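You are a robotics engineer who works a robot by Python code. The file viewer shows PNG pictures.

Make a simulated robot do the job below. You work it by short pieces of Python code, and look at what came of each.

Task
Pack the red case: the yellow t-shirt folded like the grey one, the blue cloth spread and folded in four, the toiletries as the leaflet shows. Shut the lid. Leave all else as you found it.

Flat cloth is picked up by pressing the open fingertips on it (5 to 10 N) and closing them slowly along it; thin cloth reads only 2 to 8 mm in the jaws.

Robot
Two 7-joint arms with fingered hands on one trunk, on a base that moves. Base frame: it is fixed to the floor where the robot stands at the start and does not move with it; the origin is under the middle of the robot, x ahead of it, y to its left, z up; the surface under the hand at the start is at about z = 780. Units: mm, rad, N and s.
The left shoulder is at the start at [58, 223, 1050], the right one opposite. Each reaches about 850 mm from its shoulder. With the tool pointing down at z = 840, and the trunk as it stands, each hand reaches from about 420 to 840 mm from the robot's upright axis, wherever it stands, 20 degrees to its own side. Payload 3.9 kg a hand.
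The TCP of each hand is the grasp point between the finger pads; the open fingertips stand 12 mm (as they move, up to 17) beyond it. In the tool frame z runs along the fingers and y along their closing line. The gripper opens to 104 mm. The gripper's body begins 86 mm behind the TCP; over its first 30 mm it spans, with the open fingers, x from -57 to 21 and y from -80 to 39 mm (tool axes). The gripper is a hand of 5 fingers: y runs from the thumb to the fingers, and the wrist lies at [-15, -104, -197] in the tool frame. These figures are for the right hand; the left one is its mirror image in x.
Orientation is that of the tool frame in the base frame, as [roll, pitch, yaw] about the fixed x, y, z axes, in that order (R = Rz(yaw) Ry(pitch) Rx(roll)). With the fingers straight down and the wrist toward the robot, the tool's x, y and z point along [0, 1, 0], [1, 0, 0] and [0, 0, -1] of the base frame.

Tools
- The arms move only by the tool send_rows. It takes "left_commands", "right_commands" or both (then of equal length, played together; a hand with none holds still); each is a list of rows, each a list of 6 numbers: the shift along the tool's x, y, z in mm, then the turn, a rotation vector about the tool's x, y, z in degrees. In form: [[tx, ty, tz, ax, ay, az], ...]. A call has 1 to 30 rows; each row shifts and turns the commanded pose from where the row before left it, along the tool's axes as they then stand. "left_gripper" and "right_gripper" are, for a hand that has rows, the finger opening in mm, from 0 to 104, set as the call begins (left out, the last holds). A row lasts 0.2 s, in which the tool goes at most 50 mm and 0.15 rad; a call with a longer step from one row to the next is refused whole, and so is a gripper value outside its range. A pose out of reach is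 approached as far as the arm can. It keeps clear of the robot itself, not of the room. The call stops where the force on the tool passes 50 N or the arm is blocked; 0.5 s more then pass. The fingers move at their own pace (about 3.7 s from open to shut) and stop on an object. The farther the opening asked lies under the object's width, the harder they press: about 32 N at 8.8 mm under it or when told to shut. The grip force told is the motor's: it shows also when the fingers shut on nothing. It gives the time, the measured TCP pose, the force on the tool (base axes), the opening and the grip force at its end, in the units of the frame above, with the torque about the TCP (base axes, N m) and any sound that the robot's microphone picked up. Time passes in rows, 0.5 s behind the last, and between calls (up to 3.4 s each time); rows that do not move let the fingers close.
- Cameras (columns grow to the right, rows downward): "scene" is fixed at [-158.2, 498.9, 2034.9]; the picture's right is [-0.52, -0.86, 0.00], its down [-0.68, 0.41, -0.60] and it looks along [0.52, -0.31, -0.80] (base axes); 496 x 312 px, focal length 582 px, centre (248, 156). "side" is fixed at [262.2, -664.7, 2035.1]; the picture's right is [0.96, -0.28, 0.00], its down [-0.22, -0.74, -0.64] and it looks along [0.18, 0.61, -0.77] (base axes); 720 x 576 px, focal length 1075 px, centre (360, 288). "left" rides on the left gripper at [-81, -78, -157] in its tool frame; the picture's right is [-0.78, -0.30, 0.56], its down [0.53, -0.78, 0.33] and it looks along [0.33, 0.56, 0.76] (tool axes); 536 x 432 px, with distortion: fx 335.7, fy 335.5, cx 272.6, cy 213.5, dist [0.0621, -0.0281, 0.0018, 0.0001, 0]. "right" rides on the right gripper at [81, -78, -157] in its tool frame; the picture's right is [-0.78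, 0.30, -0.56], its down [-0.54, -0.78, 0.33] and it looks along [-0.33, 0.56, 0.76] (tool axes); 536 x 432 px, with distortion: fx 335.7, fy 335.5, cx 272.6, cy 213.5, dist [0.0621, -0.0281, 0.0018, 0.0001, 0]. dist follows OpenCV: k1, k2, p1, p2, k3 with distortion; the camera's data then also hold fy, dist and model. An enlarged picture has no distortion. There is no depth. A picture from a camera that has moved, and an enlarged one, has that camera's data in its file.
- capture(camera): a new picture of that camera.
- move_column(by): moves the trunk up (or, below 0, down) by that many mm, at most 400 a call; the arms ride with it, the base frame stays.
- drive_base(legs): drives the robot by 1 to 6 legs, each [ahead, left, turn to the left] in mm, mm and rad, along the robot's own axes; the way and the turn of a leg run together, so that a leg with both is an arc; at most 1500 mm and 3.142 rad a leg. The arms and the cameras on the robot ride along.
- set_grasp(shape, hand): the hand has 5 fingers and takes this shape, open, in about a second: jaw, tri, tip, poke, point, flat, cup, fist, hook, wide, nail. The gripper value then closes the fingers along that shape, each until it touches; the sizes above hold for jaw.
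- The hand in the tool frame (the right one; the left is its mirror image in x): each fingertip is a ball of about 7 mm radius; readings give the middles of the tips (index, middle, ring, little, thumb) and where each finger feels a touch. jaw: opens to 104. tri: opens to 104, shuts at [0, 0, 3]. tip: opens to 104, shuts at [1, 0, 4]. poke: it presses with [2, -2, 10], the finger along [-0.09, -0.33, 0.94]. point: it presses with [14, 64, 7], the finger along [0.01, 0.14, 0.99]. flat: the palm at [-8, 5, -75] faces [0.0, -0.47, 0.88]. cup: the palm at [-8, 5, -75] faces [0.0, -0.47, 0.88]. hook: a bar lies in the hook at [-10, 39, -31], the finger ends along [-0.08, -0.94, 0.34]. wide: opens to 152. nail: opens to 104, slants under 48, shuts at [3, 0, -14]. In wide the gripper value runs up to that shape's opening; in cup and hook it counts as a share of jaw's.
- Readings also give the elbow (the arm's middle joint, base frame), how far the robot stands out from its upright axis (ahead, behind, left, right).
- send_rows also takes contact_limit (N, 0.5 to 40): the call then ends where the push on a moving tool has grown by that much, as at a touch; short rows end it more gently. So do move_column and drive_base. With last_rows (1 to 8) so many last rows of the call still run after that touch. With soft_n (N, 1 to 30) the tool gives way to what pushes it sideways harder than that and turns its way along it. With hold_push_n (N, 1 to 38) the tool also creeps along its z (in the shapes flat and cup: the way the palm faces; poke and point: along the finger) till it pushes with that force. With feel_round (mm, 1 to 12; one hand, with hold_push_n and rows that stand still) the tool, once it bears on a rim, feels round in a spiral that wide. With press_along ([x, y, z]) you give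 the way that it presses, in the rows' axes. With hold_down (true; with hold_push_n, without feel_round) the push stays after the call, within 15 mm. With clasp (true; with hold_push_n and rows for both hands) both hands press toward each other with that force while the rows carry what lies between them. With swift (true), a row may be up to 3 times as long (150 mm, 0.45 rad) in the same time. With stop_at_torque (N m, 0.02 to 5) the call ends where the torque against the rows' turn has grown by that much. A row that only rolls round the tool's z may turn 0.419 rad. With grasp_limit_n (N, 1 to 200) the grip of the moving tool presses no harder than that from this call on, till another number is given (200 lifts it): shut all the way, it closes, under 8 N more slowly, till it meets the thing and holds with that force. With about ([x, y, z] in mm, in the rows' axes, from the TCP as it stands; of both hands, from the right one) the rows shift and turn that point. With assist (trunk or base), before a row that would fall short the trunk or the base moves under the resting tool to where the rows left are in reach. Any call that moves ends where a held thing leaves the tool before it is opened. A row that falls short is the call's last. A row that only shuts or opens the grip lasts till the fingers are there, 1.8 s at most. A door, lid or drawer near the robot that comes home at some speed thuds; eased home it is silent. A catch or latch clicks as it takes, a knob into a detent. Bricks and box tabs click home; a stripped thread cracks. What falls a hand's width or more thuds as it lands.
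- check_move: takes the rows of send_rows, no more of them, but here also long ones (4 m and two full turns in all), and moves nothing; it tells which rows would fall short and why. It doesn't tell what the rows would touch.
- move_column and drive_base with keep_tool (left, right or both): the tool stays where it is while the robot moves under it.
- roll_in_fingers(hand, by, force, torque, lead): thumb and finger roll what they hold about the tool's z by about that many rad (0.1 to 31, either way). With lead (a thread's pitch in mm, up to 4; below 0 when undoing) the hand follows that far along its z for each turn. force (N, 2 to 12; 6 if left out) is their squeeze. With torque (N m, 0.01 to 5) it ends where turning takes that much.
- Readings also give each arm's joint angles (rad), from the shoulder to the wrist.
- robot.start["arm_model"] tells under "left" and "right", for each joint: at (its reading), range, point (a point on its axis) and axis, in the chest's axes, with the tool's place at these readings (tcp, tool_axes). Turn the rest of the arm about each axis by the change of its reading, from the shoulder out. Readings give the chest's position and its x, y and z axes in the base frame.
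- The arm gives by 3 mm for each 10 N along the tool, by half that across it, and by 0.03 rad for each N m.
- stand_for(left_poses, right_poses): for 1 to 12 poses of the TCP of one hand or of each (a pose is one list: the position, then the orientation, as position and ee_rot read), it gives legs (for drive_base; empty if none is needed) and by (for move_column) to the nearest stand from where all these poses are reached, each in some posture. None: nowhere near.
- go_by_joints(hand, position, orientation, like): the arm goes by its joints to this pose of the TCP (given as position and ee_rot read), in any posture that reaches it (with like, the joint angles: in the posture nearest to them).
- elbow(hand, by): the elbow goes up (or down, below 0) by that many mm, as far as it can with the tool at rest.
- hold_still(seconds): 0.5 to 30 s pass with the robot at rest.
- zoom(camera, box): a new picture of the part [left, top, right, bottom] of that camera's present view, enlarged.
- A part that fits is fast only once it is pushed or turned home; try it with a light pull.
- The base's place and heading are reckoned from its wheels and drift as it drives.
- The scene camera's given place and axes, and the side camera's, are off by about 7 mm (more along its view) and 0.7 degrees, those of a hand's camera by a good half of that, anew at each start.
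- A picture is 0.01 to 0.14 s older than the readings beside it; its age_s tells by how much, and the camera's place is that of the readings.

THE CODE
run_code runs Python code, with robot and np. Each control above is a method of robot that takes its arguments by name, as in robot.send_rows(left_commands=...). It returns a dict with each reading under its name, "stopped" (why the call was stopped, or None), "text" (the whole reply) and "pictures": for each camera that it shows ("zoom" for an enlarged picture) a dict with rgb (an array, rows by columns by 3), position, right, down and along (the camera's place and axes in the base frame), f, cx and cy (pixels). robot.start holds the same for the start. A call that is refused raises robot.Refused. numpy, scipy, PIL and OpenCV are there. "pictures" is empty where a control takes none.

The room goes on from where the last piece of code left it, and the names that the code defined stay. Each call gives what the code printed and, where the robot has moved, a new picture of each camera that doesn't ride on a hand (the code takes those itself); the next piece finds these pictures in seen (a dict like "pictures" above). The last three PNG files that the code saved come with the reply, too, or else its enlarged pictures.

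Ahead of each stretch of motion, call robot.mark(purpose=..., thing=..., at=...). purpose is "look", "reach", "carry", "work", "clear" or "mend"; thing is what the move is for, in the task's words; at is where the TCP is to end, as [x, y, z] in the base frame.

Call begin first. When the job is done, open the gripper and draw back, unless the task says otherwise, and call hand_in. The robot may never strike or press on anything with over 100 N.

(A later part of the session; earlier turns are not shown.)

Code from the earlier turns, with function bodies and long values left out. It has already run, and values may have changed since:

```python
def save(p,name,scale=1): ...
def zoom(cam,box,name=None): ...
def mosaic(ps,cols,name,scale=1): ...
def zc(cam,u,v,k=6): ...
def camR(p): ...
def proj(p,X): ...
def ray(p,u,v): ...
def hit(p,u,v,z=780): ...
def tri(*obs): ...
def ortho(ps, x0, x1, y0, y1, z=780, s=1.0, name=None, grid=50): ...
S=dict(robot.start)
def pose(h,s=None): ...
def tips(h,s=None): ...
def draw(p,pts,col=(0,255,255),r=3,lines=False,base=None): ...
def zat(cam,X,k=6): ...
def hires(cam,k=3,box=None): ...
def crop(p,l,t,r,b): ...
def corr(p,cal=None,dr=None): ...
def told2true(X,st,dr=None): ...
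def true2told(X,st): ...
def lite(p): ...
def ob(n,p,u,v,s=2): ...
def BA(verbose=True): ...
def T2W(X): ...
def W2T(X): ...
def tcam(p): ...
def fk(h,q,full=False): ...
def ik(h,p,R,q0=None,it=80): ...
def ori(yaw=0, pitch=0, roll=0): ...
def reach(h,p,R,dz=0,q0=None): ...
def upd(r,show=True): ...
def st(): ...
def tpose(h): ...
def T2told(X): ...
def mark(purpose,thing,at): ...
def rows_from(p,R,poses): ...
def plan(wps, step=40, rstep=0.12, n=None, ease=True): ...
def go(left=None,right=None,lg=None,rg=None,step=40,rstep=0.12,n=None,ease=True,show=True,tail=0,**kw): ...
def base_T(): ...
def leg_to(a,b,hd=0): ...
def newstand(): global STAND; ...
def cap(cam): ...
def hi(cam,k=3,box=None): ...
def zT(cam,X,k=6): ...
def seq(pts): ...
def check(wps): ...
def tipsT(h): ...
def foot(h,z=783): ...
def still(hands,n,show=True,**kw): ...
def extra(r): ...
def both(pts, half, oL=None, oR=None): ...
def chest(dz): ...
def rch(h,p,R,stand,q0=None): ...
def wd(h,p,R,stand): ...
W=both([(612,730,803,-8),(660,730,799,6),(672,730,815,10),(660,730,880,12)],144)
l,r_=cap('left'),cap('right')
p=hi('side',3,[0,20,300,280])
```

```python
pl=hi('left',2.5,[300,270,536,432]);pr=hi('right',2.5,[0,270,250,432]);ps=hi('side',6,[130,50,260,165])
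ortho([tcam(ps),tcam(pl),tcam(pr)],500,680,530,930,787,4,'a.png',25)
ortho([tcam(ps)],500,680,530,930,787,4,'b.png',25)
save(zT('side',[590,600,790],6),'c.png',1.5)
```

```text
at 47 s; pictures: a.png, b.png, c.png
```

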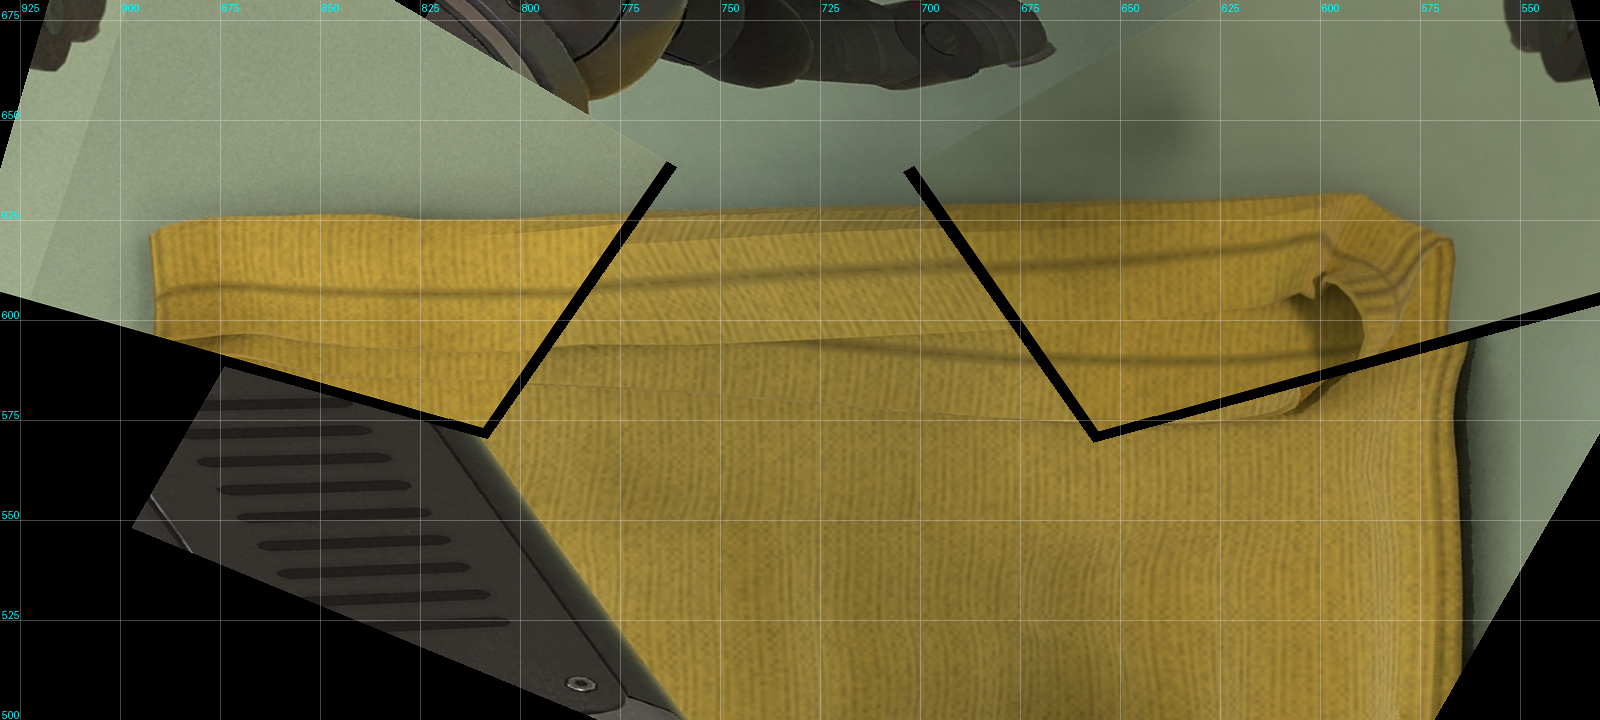

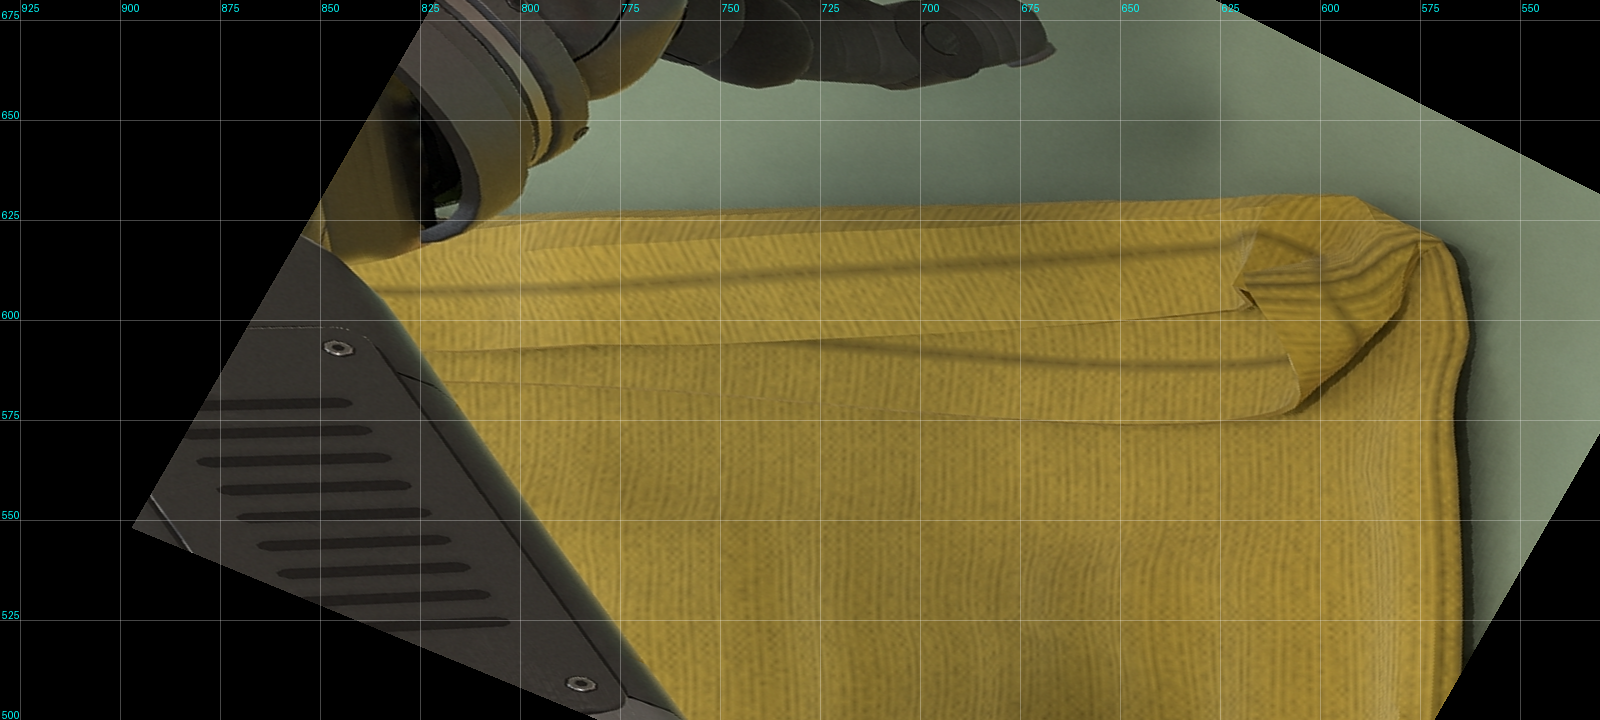

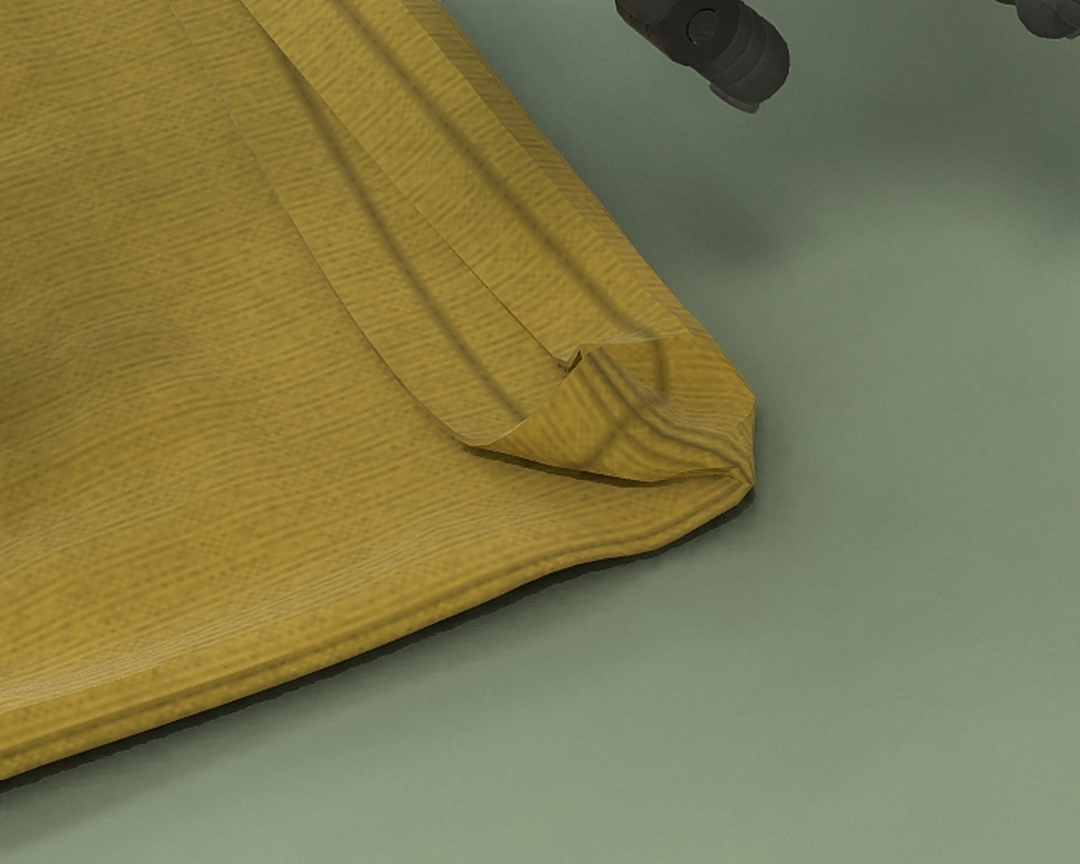

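```python
mark('mend','yellow t-shirt',[576,858,795])
go(left=seq([([590,860,835],(0,7,-4)),([576,858,799],(0,5,-4))]),right=seq([([586,630,835],(0,7,4)),([572,640,799],(0,5,4))]),lg=13,rg=13,step=25)
r=still(['left','right'],4,hold_push_n=4);extra(r)
print(tipsT('left'),tipsT('right'))
mosaic([zT('left',tpose('left')[0],2.5),zT('right',tpose('right')[0],2.5)],2,'a.png',1.6)
```

```text
t 49.8 stopped None
  left T [575.7 858.  798.3] z-axis [0.09, -0.07, -0.99] y-axis [1.0, 0.0, 0.09] F [ 0.3 -0.1  0.2] gap 12.7 grip 0.0
  right T [572.2 640.3 799.1] z-axis [0.09, 0.07, -0.99] y-axis [1.0, -0.0, 0.09] F [0.  0.  0.3] gap 12.4 grip 0.2
  rows 8 err {'left': [-0.3, -0.0, -0.7], 'right': [0.2, 0.3, 0.1]}
t 50.9 stopped None
  left T [576.  857.5 795. ] z-axis [0.09, -0.07, -0.99] y-axis [1.0, 0.0, 0.09] F [-0.3  0.3  2.9] gap 12.7 grip 0.0
  right T [573.1 640.8 795. ] z-axis [0.09, 0.07, -0.99] y-axis [1.0, 0.0, 0.09] F [-0.2 -0.5  3. ] gap 12.7 grip 0.2
t: 50.9
left_ft_force: [-0.3, 0.3, 2.9]
left_mean force: [-0.01, 0.02, 1.05]
left_ft_torque: [-0.01, 0.08, 0.0]
left_finger_gap: 12.7
left_gripper_force: 0.0
right_ft_force: [-0.2, -0.5, 3.0]
right_mean force: [-0.01, -0.14, 1.01]
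right_ft_torque: [-0.04, 0.07, 0.0]
right_finger_gap: 12.7
right_gripper_force: 0.2
left joints allow a turn about the tool's z of: [1.745, -2.094]
right joints allow a turn about the tool's z of: [1.047, -0.524]
[[590.8 851.  791.8]
 [591.  868.3 791.4]
 [590.7 884.9 794.4]
 [590.9 900.9 805.8]
 [561.4 857.6 790.6]] [[586.  647.  793.1]
 [586.8 630.4 791.8]
 [587.4 613.6 794. ]
 [588.7 597.8 805. ]
 [558.8 640.  790.3]]
at 51 s; pictures: scene, side, a.png
```

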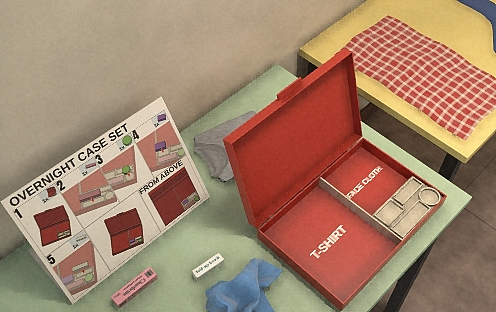

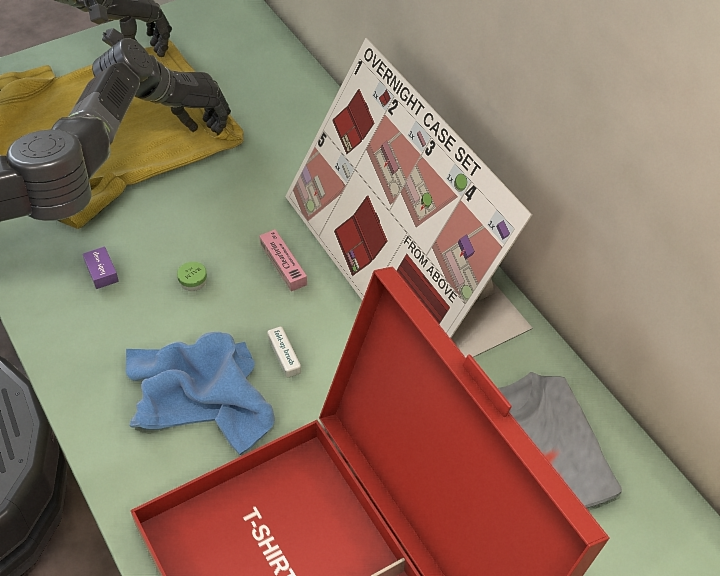

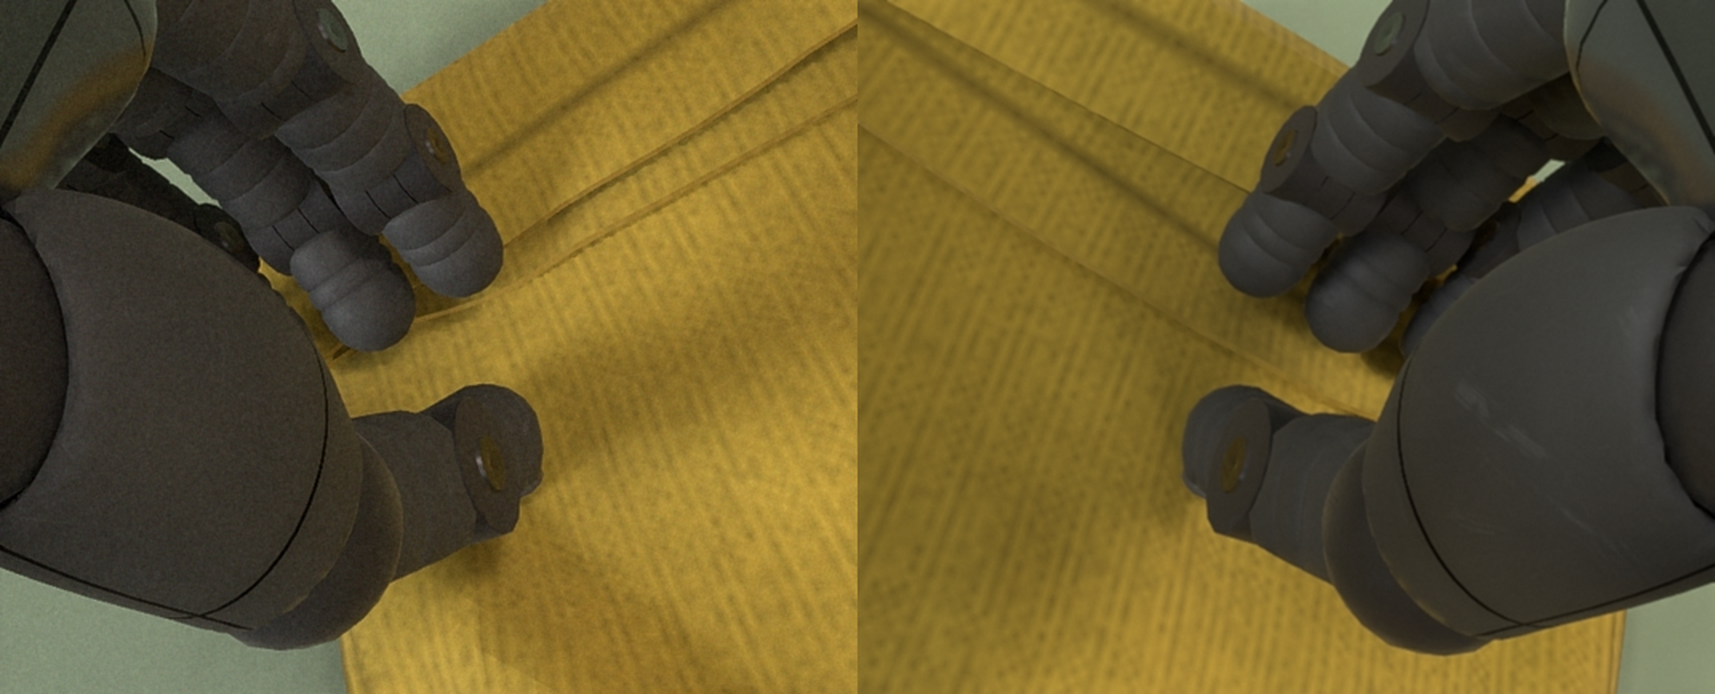

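```python
print([k for k in r if 'touch' in k or 'feel' in k]);print([x for x in r['text'].split('\n') if 'fingertips' in x])
def relT(h,d,o): return (tpose(h)[0]+np.array(d,float),ori(*o))
go(left=[relT('left',[0,0,0],(0,0.5,-4))],right=[relT('right',[0,0,0],(0,0,4))],n=3,ease=False,hold_push_n=5)
print(S['left_ft_torque'],S['right_ft_torque'])
r=go(left=[relT('left',[21,0,0],(0,0.5,-4))],right=[relT('right',[21,0,0],(0,0,4))],n=8,ease=False,hold_push_n=5,lg=55,rg=55)
print(r['text'])
mosaic([zT('left',tpose('left')[0],2),zT('right',tpose('right')[0],2)],2,'a.png',1.6)
save(zT('side',[600,700,790],4.5),'b.png',1.5)
```

```text
[]
['left_fingertips: [[-6.2, 14.5, 4.9], [11.1, 14.7, 4.2], [27.4, 14.6, 0.0], [42.6, 15.9, -12.4], [0.3, -14.9, 3.1]]', 'right_fingertips: [[6.0, 12.7, 3.5], [-10.7, 13.4, 3.7], [-27.3, 14.2, 0.4], [-42.3, 16.4, -11.6], [-1.0, -14.6, 3.3]]']
t 52.1 stopped None
  left T [576.7 857.7 794.7] z-axis [0.02, -0.07, -1.0] y-axis [1.0, 0.0, 0.02] F [0.6 0.3 4.3] gap 12.7 grip 0.0
  right T [573.7 640.5 794.3] z-axis [0.01, 0.07, -1.0] y-axis [1.0, 0.0, 0.01] F [0.  0.  4.7] gap 14.4 grip 0.1
  rows 3 err {'left': [0.7, 0.1, -0.3], 'right': [0.6, -0.4, -0.7]}
[0.09, -0.04, 0.04] [-0.06, -0.09, -0.02]
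t 54.2 stopped None
  left T [597.4 856.9 793.2] z-axis [0.01, -0.07, -1.0] y-axis [1.0, -0.0, 0.01] F [-0.6 -0.3  5.1] gap 24.2 grip 2.0
  right T [594.7 640.6 793.8] z-axis [-0.0, 0.07, -1.0] y-axis [1.0, 0.0, -0.0] F [0.6 0.1 5.6] gap 33.5 grip 1.4
  rows 8 err {'left': [-0.3, -0.7, -1.5], 'right': [-0.0, 0.1, -0.5]}
t: 54.2
left_position: [385.1, 965.7, 793.2]
left_ee_rot: [3.135, 0.068, 1.792]
left_ft_force: [-0.6, -0.3, 5.1]
left_ft_torque: [0.05, -0.04, 0.01]
left_finger_gap: 24.2
left_gripper_force: 2.0
left_shape: jaw
left_fingertips: [[-6.0, 16.5, 1.6], [11.2, 21.0, 1.6], [28.3, 17.9, 0.4], [42.9, 18.9, -12.9], [0.6, -11.7, 1.0]]
left_joint angles: [1.6, 0.749, -1.529, 1.36, 1.045, -0.981, 0.871]
left_elbow: [-3.0, 1089.0, 1014.0]
right_position: [430.7, 754.2, 793.8]
right_ee_rot: [3.142, -0.066, 1.798]
right_ft_force: [0.6, 0.1, 5.6]
right_ft_torque: [-0.07, -0.17, -0.01]
right_finger_gap: 33.5
right_gripper_force: 1.4
right_shape: jaw
right_fingertips: [[5.7, 25.0, 2.6], [-10.9, 28.5, 3.3], [-27.5, 24.4, 0.1], [-42.8, 25.8, -12.7], [0.2, -13.1, 1.9]]
right_joint angles: [1.703, 0.044, -1.721, 0.934, -2.012, 0.965, -2.128]
right_elbow: [161.0, 457.0, 1033.0]
left joints allow a turn about the tool's z of: [1.396, -1.571]
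right joints allow a turn about the tool's z of: [0.698, -0.524]
trunk travel left (down, up): [-174.0, 217.0]
robot x, y, heading: [-253.3, 619.1, 0.131]
stands out: [760.0, 420.0, 500.0, 290.0]
chest position: [-230.6, 623.8, 1054.8]
chest axes: [[0.9762, 0.1335, -0.1711], [-0.1357, 0.9908, -0.001], [0.1694, 0.0242, 0.9852]]
at 55 s; pictures: scene, side, a.png, b.png
```

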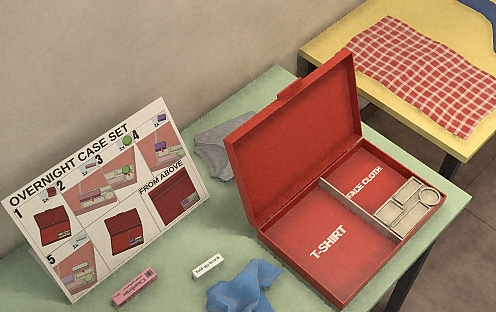

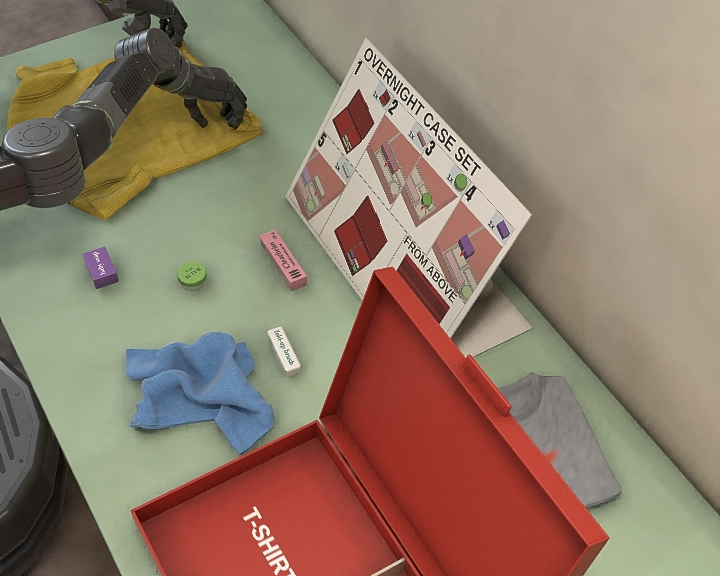

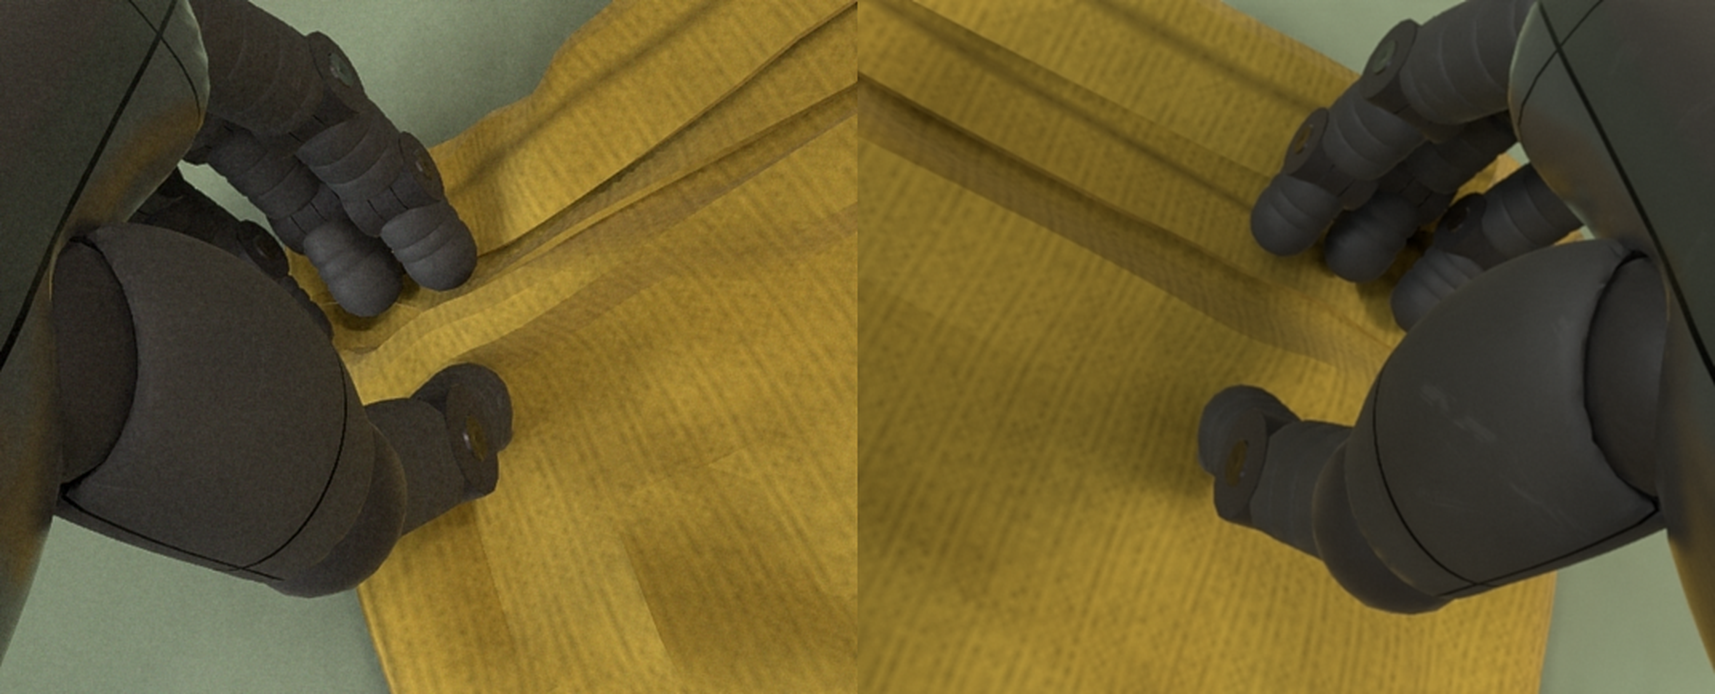

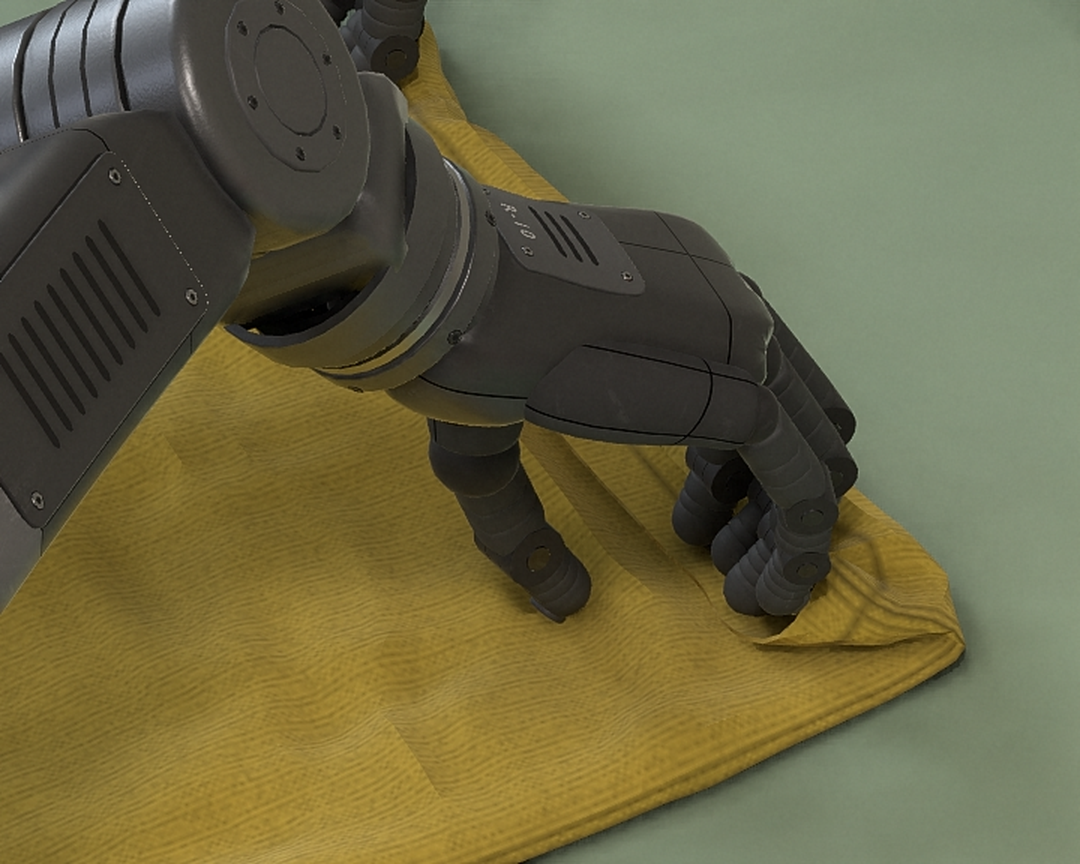

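```python
def brief():
    for h in('left','right'):
        print(' ',h,'tq',S[h+'_ft_torque'],'tips',tipsT(h)[[0,1,2,4]].round(1).tolist())
r=go(left=[relT('left',[0,0,0],(0,3,-4))],right=[relT('right',[0,0,0],(0,2.5,4))],n=3,ease=False,hold_push_n=4);brief()
r=go(left=[relT('left',[12,0,0],(0,2.5,-4))],right=[relT('right',[10,0,0],(0,2.2,4))],n=5,ease=False,hold_push_n=4);brief()
mosaic([zT('left',tpose('left')[0],2),zT('right',tpose('right')[0],2)],2,'a.png',1.6)
save(zT('side',[620,700,790],4.5),'b.png',1.5)
```

```text
t 55.8 stopped None
  left T [596.9 856.9 793.6] z-axis [0.05, -0.07, -1.0] y-axis [1.0, -0.0, 0.05] F [-0.6 -0.4  4.1] gap 25.1 grip 0.4
  right T [594.  640.6 793.9] z-axis [0.04, 0.07, -1.0] y-axis [1.0, 0.0, 0.04] F [ 0.3 -0.4  3. ] gap 32.9 grip 0.5
  rows 3 err {'left': [-0.5, 0.0, 0.4], 'right': [-0.7, 0.1, 0.1]}
  left tq [0.04, 0.0, 0.03] tips [[616.0, 850.9, 791.8], [619.0, 867.8, 791.2], [614.3, 885.4, 792.4], [581.5, 856.8, 790.4]]
  right tq [-0.01, -0.02, 0.0] tips [[620.0, 646.8, 791.4], [622.6, 630.0, 790.9], [617.5, 613.3, 792.8], [577.6, 640.7, 791.2]]
t 57.4 stopped None
  left T [608.3 856.9 793.8] z-axis [0.04, -0.07, -1.0] y-axis [1.0, 0.0, 0.04] F [-0.5 -0.1  2.9] gap 25.2 grip 0.6
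  right T [604.2 641.  793.7] z-axis [0.04, 0.07, -1.0] y-axis [1.0, 0.0, 0.04] F [-1.6 -0.6  4.4] gap 33.0 grip 0.3
  rows 5 err {'left': [-0.5, -0.1, 0.2], 'right': [0.2, 0.3, -0.2]}
  left tq [0.04, -0.06, 0.02] tips [[627.1, 850.1, 790.6], [630.4, 867.8, 791.2], [625.6, 885.5, 792.5], [592.9, 856.7, 790.7]]
  right tq [-0.03, -0.1, -0.03] tips [[630.2, 647.2, 791.2], [632.7, 629.8, 791.0], [627.7, 613.7, 792.6], [587.8, 641.0, 791.0]]
at 57 s; pictures: scene, side, a.png, b.png
```

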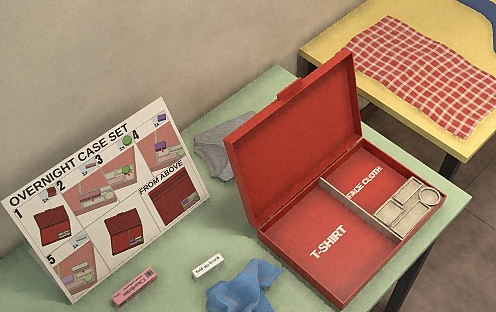

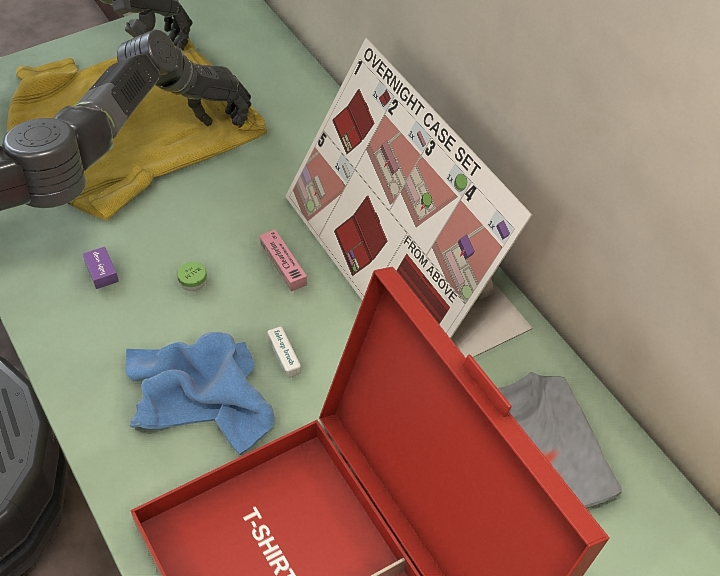

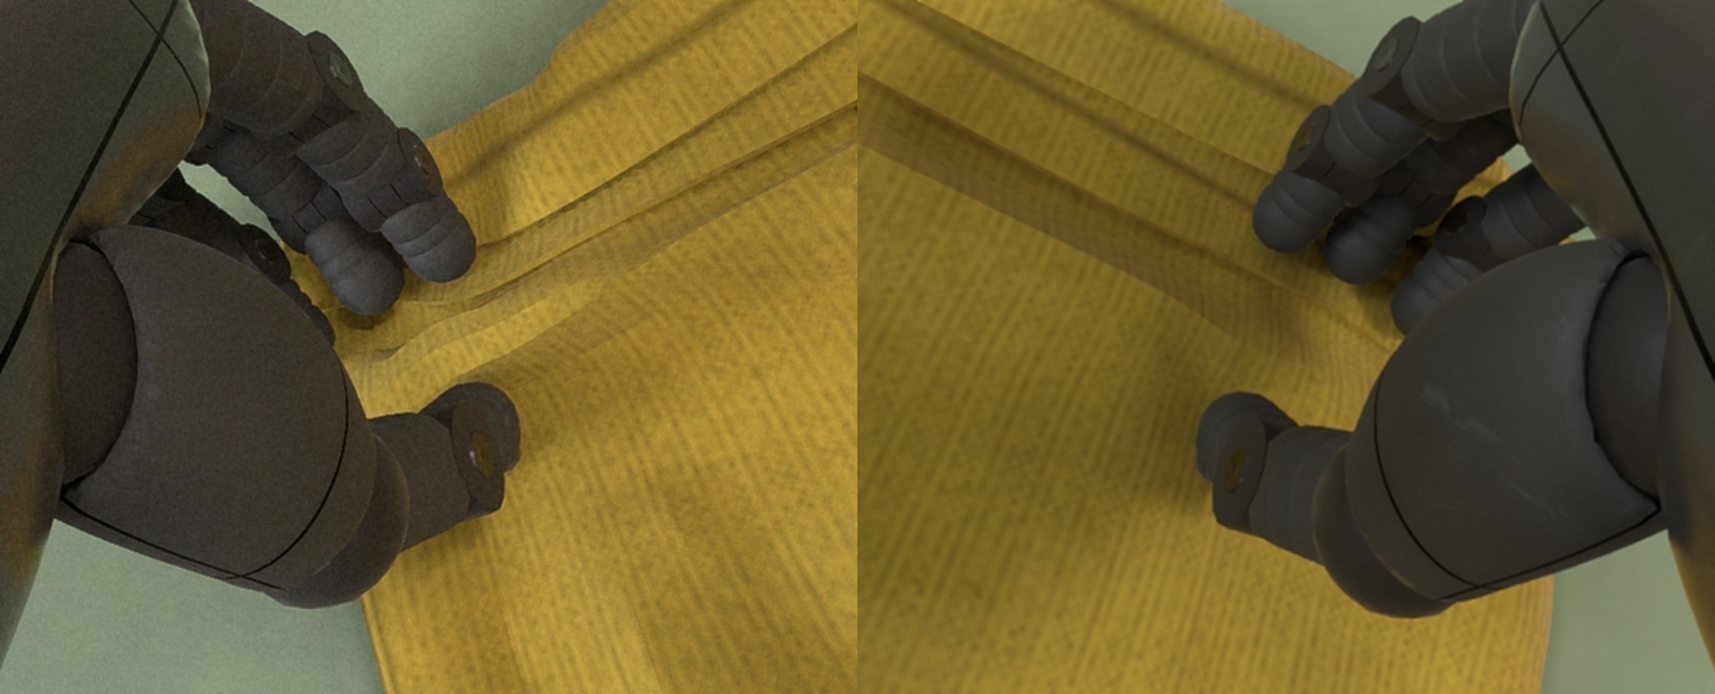

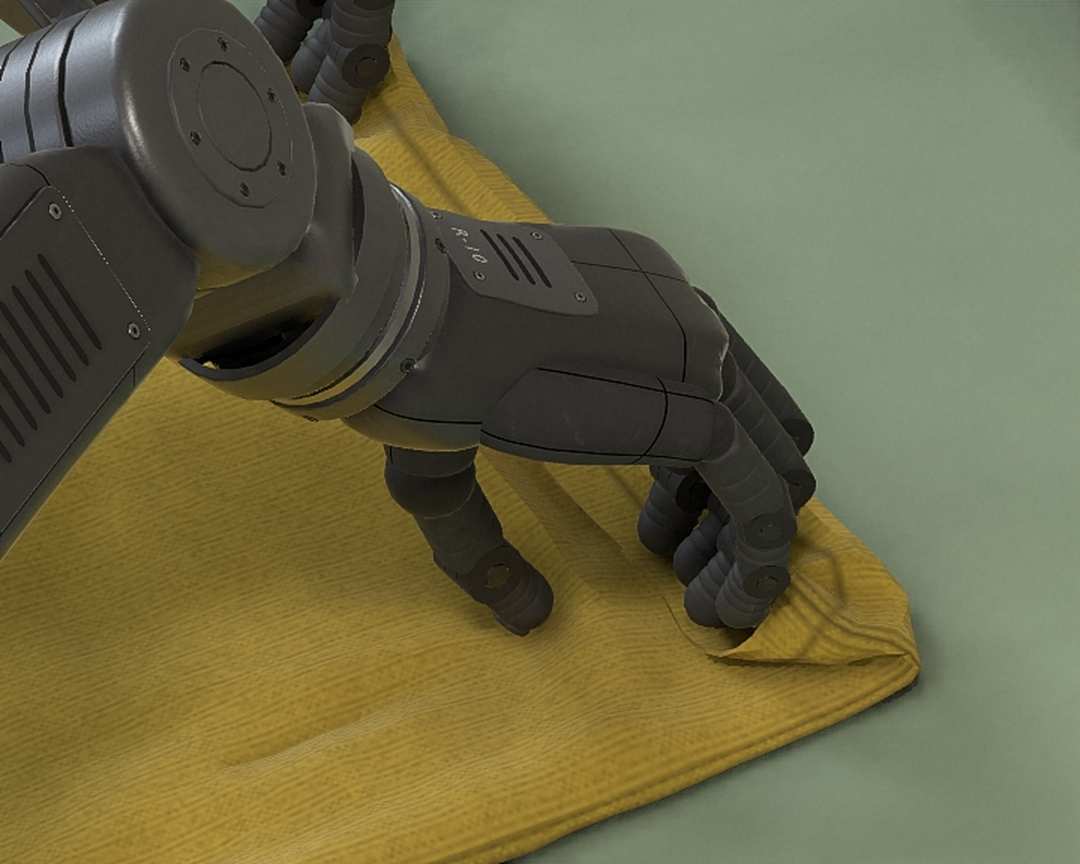

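```python
r=go(left=[relT('left',[0,0,0],(0,5,-4))],right=[relT('right',[0,0,0],(0,4.2,4))],n=2,ease=False,hold_push_n=3);brief()
r=go(left=[relT('left',[5,0,0],(0,4.2,-4))],right=[relT('right',[5,0,0],(0,3.6,4))],n=4,ease=False,hold_push_n=3,lg=45,rg=53);brief()
mosaic([zT('left',tpose('left')[0],2),zT('right',tpose('right')[0],2)],2,'a.png',1.6)
```

```text
t 58.3 stopped None
  left T [608.8 857.4 794. ] z-axis [0.08, -0.07, -0.99] y-axis [1.0, 0.0, 0.08] F [-0.6 -0.7  3.9] gap 25.3 grip 1.1
  right T [603.8 641.  794.2] z-axis [0.07, 0.07, -1.0] y-axis [1.0, -0.0, 0.07] F [-0.7 -0.5  3.9] gap 33.1 grip 0.3
  rows 2 err {'left': [0.4, 0.5, 0.2], 'right': [-0.4, -0.0, 0.5]}
  left tq [0.02, 0.1, 0.01] tips [[629.4, 851.5, 792.7], [631.0, 868.3, 792.4], [626.2, 885.9, 793.4], [593.5, 857.2, 790.2]]
  right tq [0.0, 0.05, 0.02] tips [[629.9, 647.1, 792.5], [633.2, 630.0, 791.7], [627.2, 613.6, 794.0], [587.5, 641.0, 791.0]]
t 59.7 stopped None
  left T [613.7 856.4 795.9] z-axis [0.08, -0.07, -0.99] y-axis [1.0, 0.0, 0.08] F [0.9 0.  3.3] gap 48.1 grip 7.7
  right T [608.9 640.5 795.2] z-axis [0.06, 0.07, -1.0] y-axis [1.0, -0.0, 0.06] F [0.3 0.3 3.8] gap 55.7 grip 7.5
  rows 4 err {'left': [-0.1, -1.0, 1.9], 'right': [0.1, -0.5, 1.0]}
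  left tq [-0.01, 0.11, 0.01] tips [[642.1, 850.4, 794.6], [643.8, 867.7, 794.1], [643.4, 884.2, 796.9], [579.7, 856.0, 790.5]]
  right tq [-0.03, 0.08, -0.01] tips [[642.5, 646.4, 793.8], [643.0, 629.0, 793.6], [643.0, 612.3, 794.9], [570.0, 640.6, 789.3]]
at 60 s; pictures: scene, side, a.png
```

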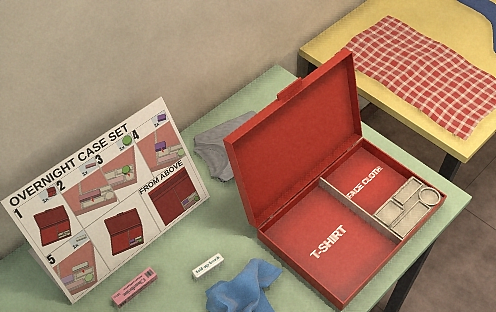

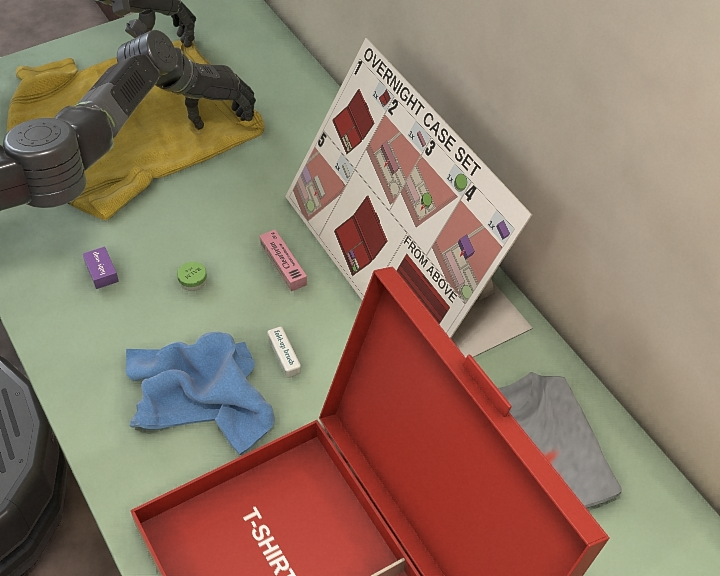

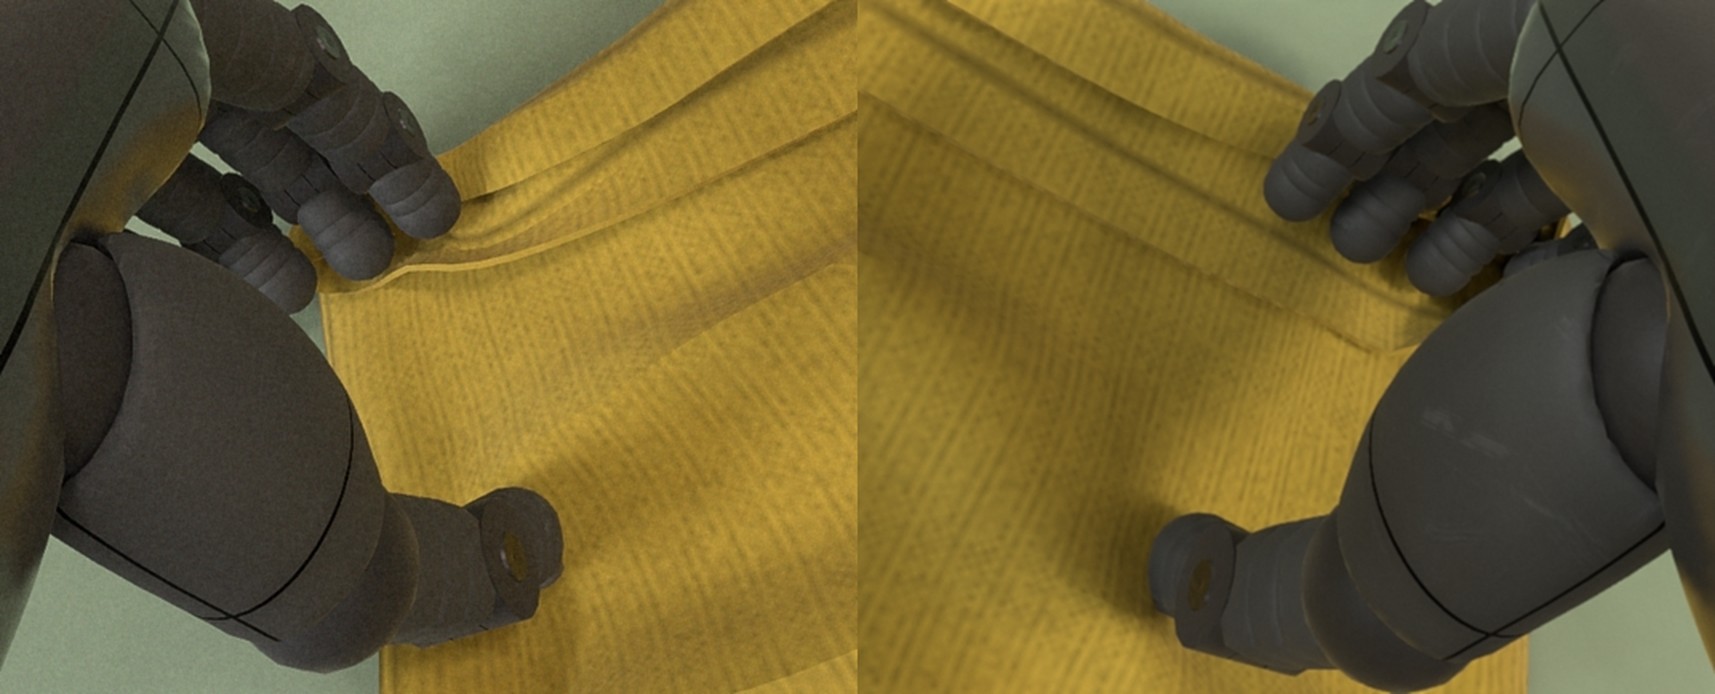

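```python
def pitch_of(h):
    R=tpose(h)[1];return np.degrees(np.arcsin(R[2,1]))
def newpitch(h,want,dgap):
    t=tipsT(h);d=t[1,0]-t[4,0];diff=min(t[0,2],t[1,2])-t[4,2]
    inh=diff-d*np.sin(np.radians(pitch_of(h)))
    return np.degrees((want-inh)/(d+dgap))
pl_,pr_=newpitch('left',1.8,0),newpitch('right',1.8,0);print(pl_,pr_)
r=go(left=[relT('left',[0,0,0],(0,pl_,-4))],right=[relT('right',[0,0,0],(0,pr_,4))],n=2,ease=False,hold_push_n=3);brief()
pl_,pr_=newpitch('left',1.8,26),newpitch('right',1.8,26);print(pl_,pr_)
r=go(left=[relT('left',[13,0,0],(0,pl_,-4))],right=[relT('right',[13,0,0],(0,pr_,4))],n=5,ease=False,hold_push_n=3,lg=72,rg=80);brief()
mosaic([zT('left',tpose('left')[0],1.7),zT('right',tpose('right')[0],1.7)],2,'a.png',1.6)
save(zT('side',[620,700,790],4.5),'b.png',1.5)
```

```text
2.7573938606009336 1.6359559067757607
t 60.7 stopped None
  left T [613.6 857.  794.2] z-axis [0.05, -0.07, -1.0] y-axis [1.0, 0.0, 0.05] F [0.6 0.  2.3] gap 32.0 grip 1.1
  right T [608.8 640.6 794.3] z-axis [0.03, 0.07, -1.0] y-axis [1.0, -0.0, 0.03] F [0.5 0.  2.6] gap 35.9 grip 1.2
  rows 2 err {'left': [-0.1, 0.6, -1.7], 'right': [-0.1, 0.1, -0.9]}
  left tq [0.04, 0.03, 0.01] tips [[634.7, 851.0, 792.6], [637.4, 867.3, 790.8], [632.1, 884.7, 792.5], [591.9, 857.0, 791.0]]
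  right tq [0.01, -0.04, 0.02] tips [[631.1, 647.4, 791.2], [634.4, 630.6, 791.9], [629.2, 613.3, 792.7], [583.8, 641.1, 790.5]]
3.301545024046196 2.063614375240452
t 62.3 stopped None
  left T [626.2 857.4 794.7] z-axis [0.05, -0.07, -1.0] y-axis [1.0, 0.0, 0.05] F [-0.7 -0.1  3. ] gap 56.6 grip 4.4
  right T [620.9 641.  794.9] z-axis [0.03, 0.07, -1.0] y-axis [1.0, -0.0, 0.03] F [-1.2  0.   3.9] gap 75.5 grip 3.4
  rows 5 err {'left': [-0.4, 0.4, 0.5], 'right': [-0.9, 0.4, 0.6]}
  left tq [-0.03, 0.1, 0.0] tips [[659.9, 850.9, 792.6], [667.3, 867.8, 793.5], [664.6, 885.2, 793.6], [595.0, 857.6, 790.2]]
  right tq [-0.06, 0.11, -0.02] tips [[662.1, 647.3, 792.0], [667.8, 630.3, 790.9], [663.4, 613.2, 794.0], [583.0, 641.1, 789.9]]
at 63 s; pictures: scene, side, a.png, b.png
```

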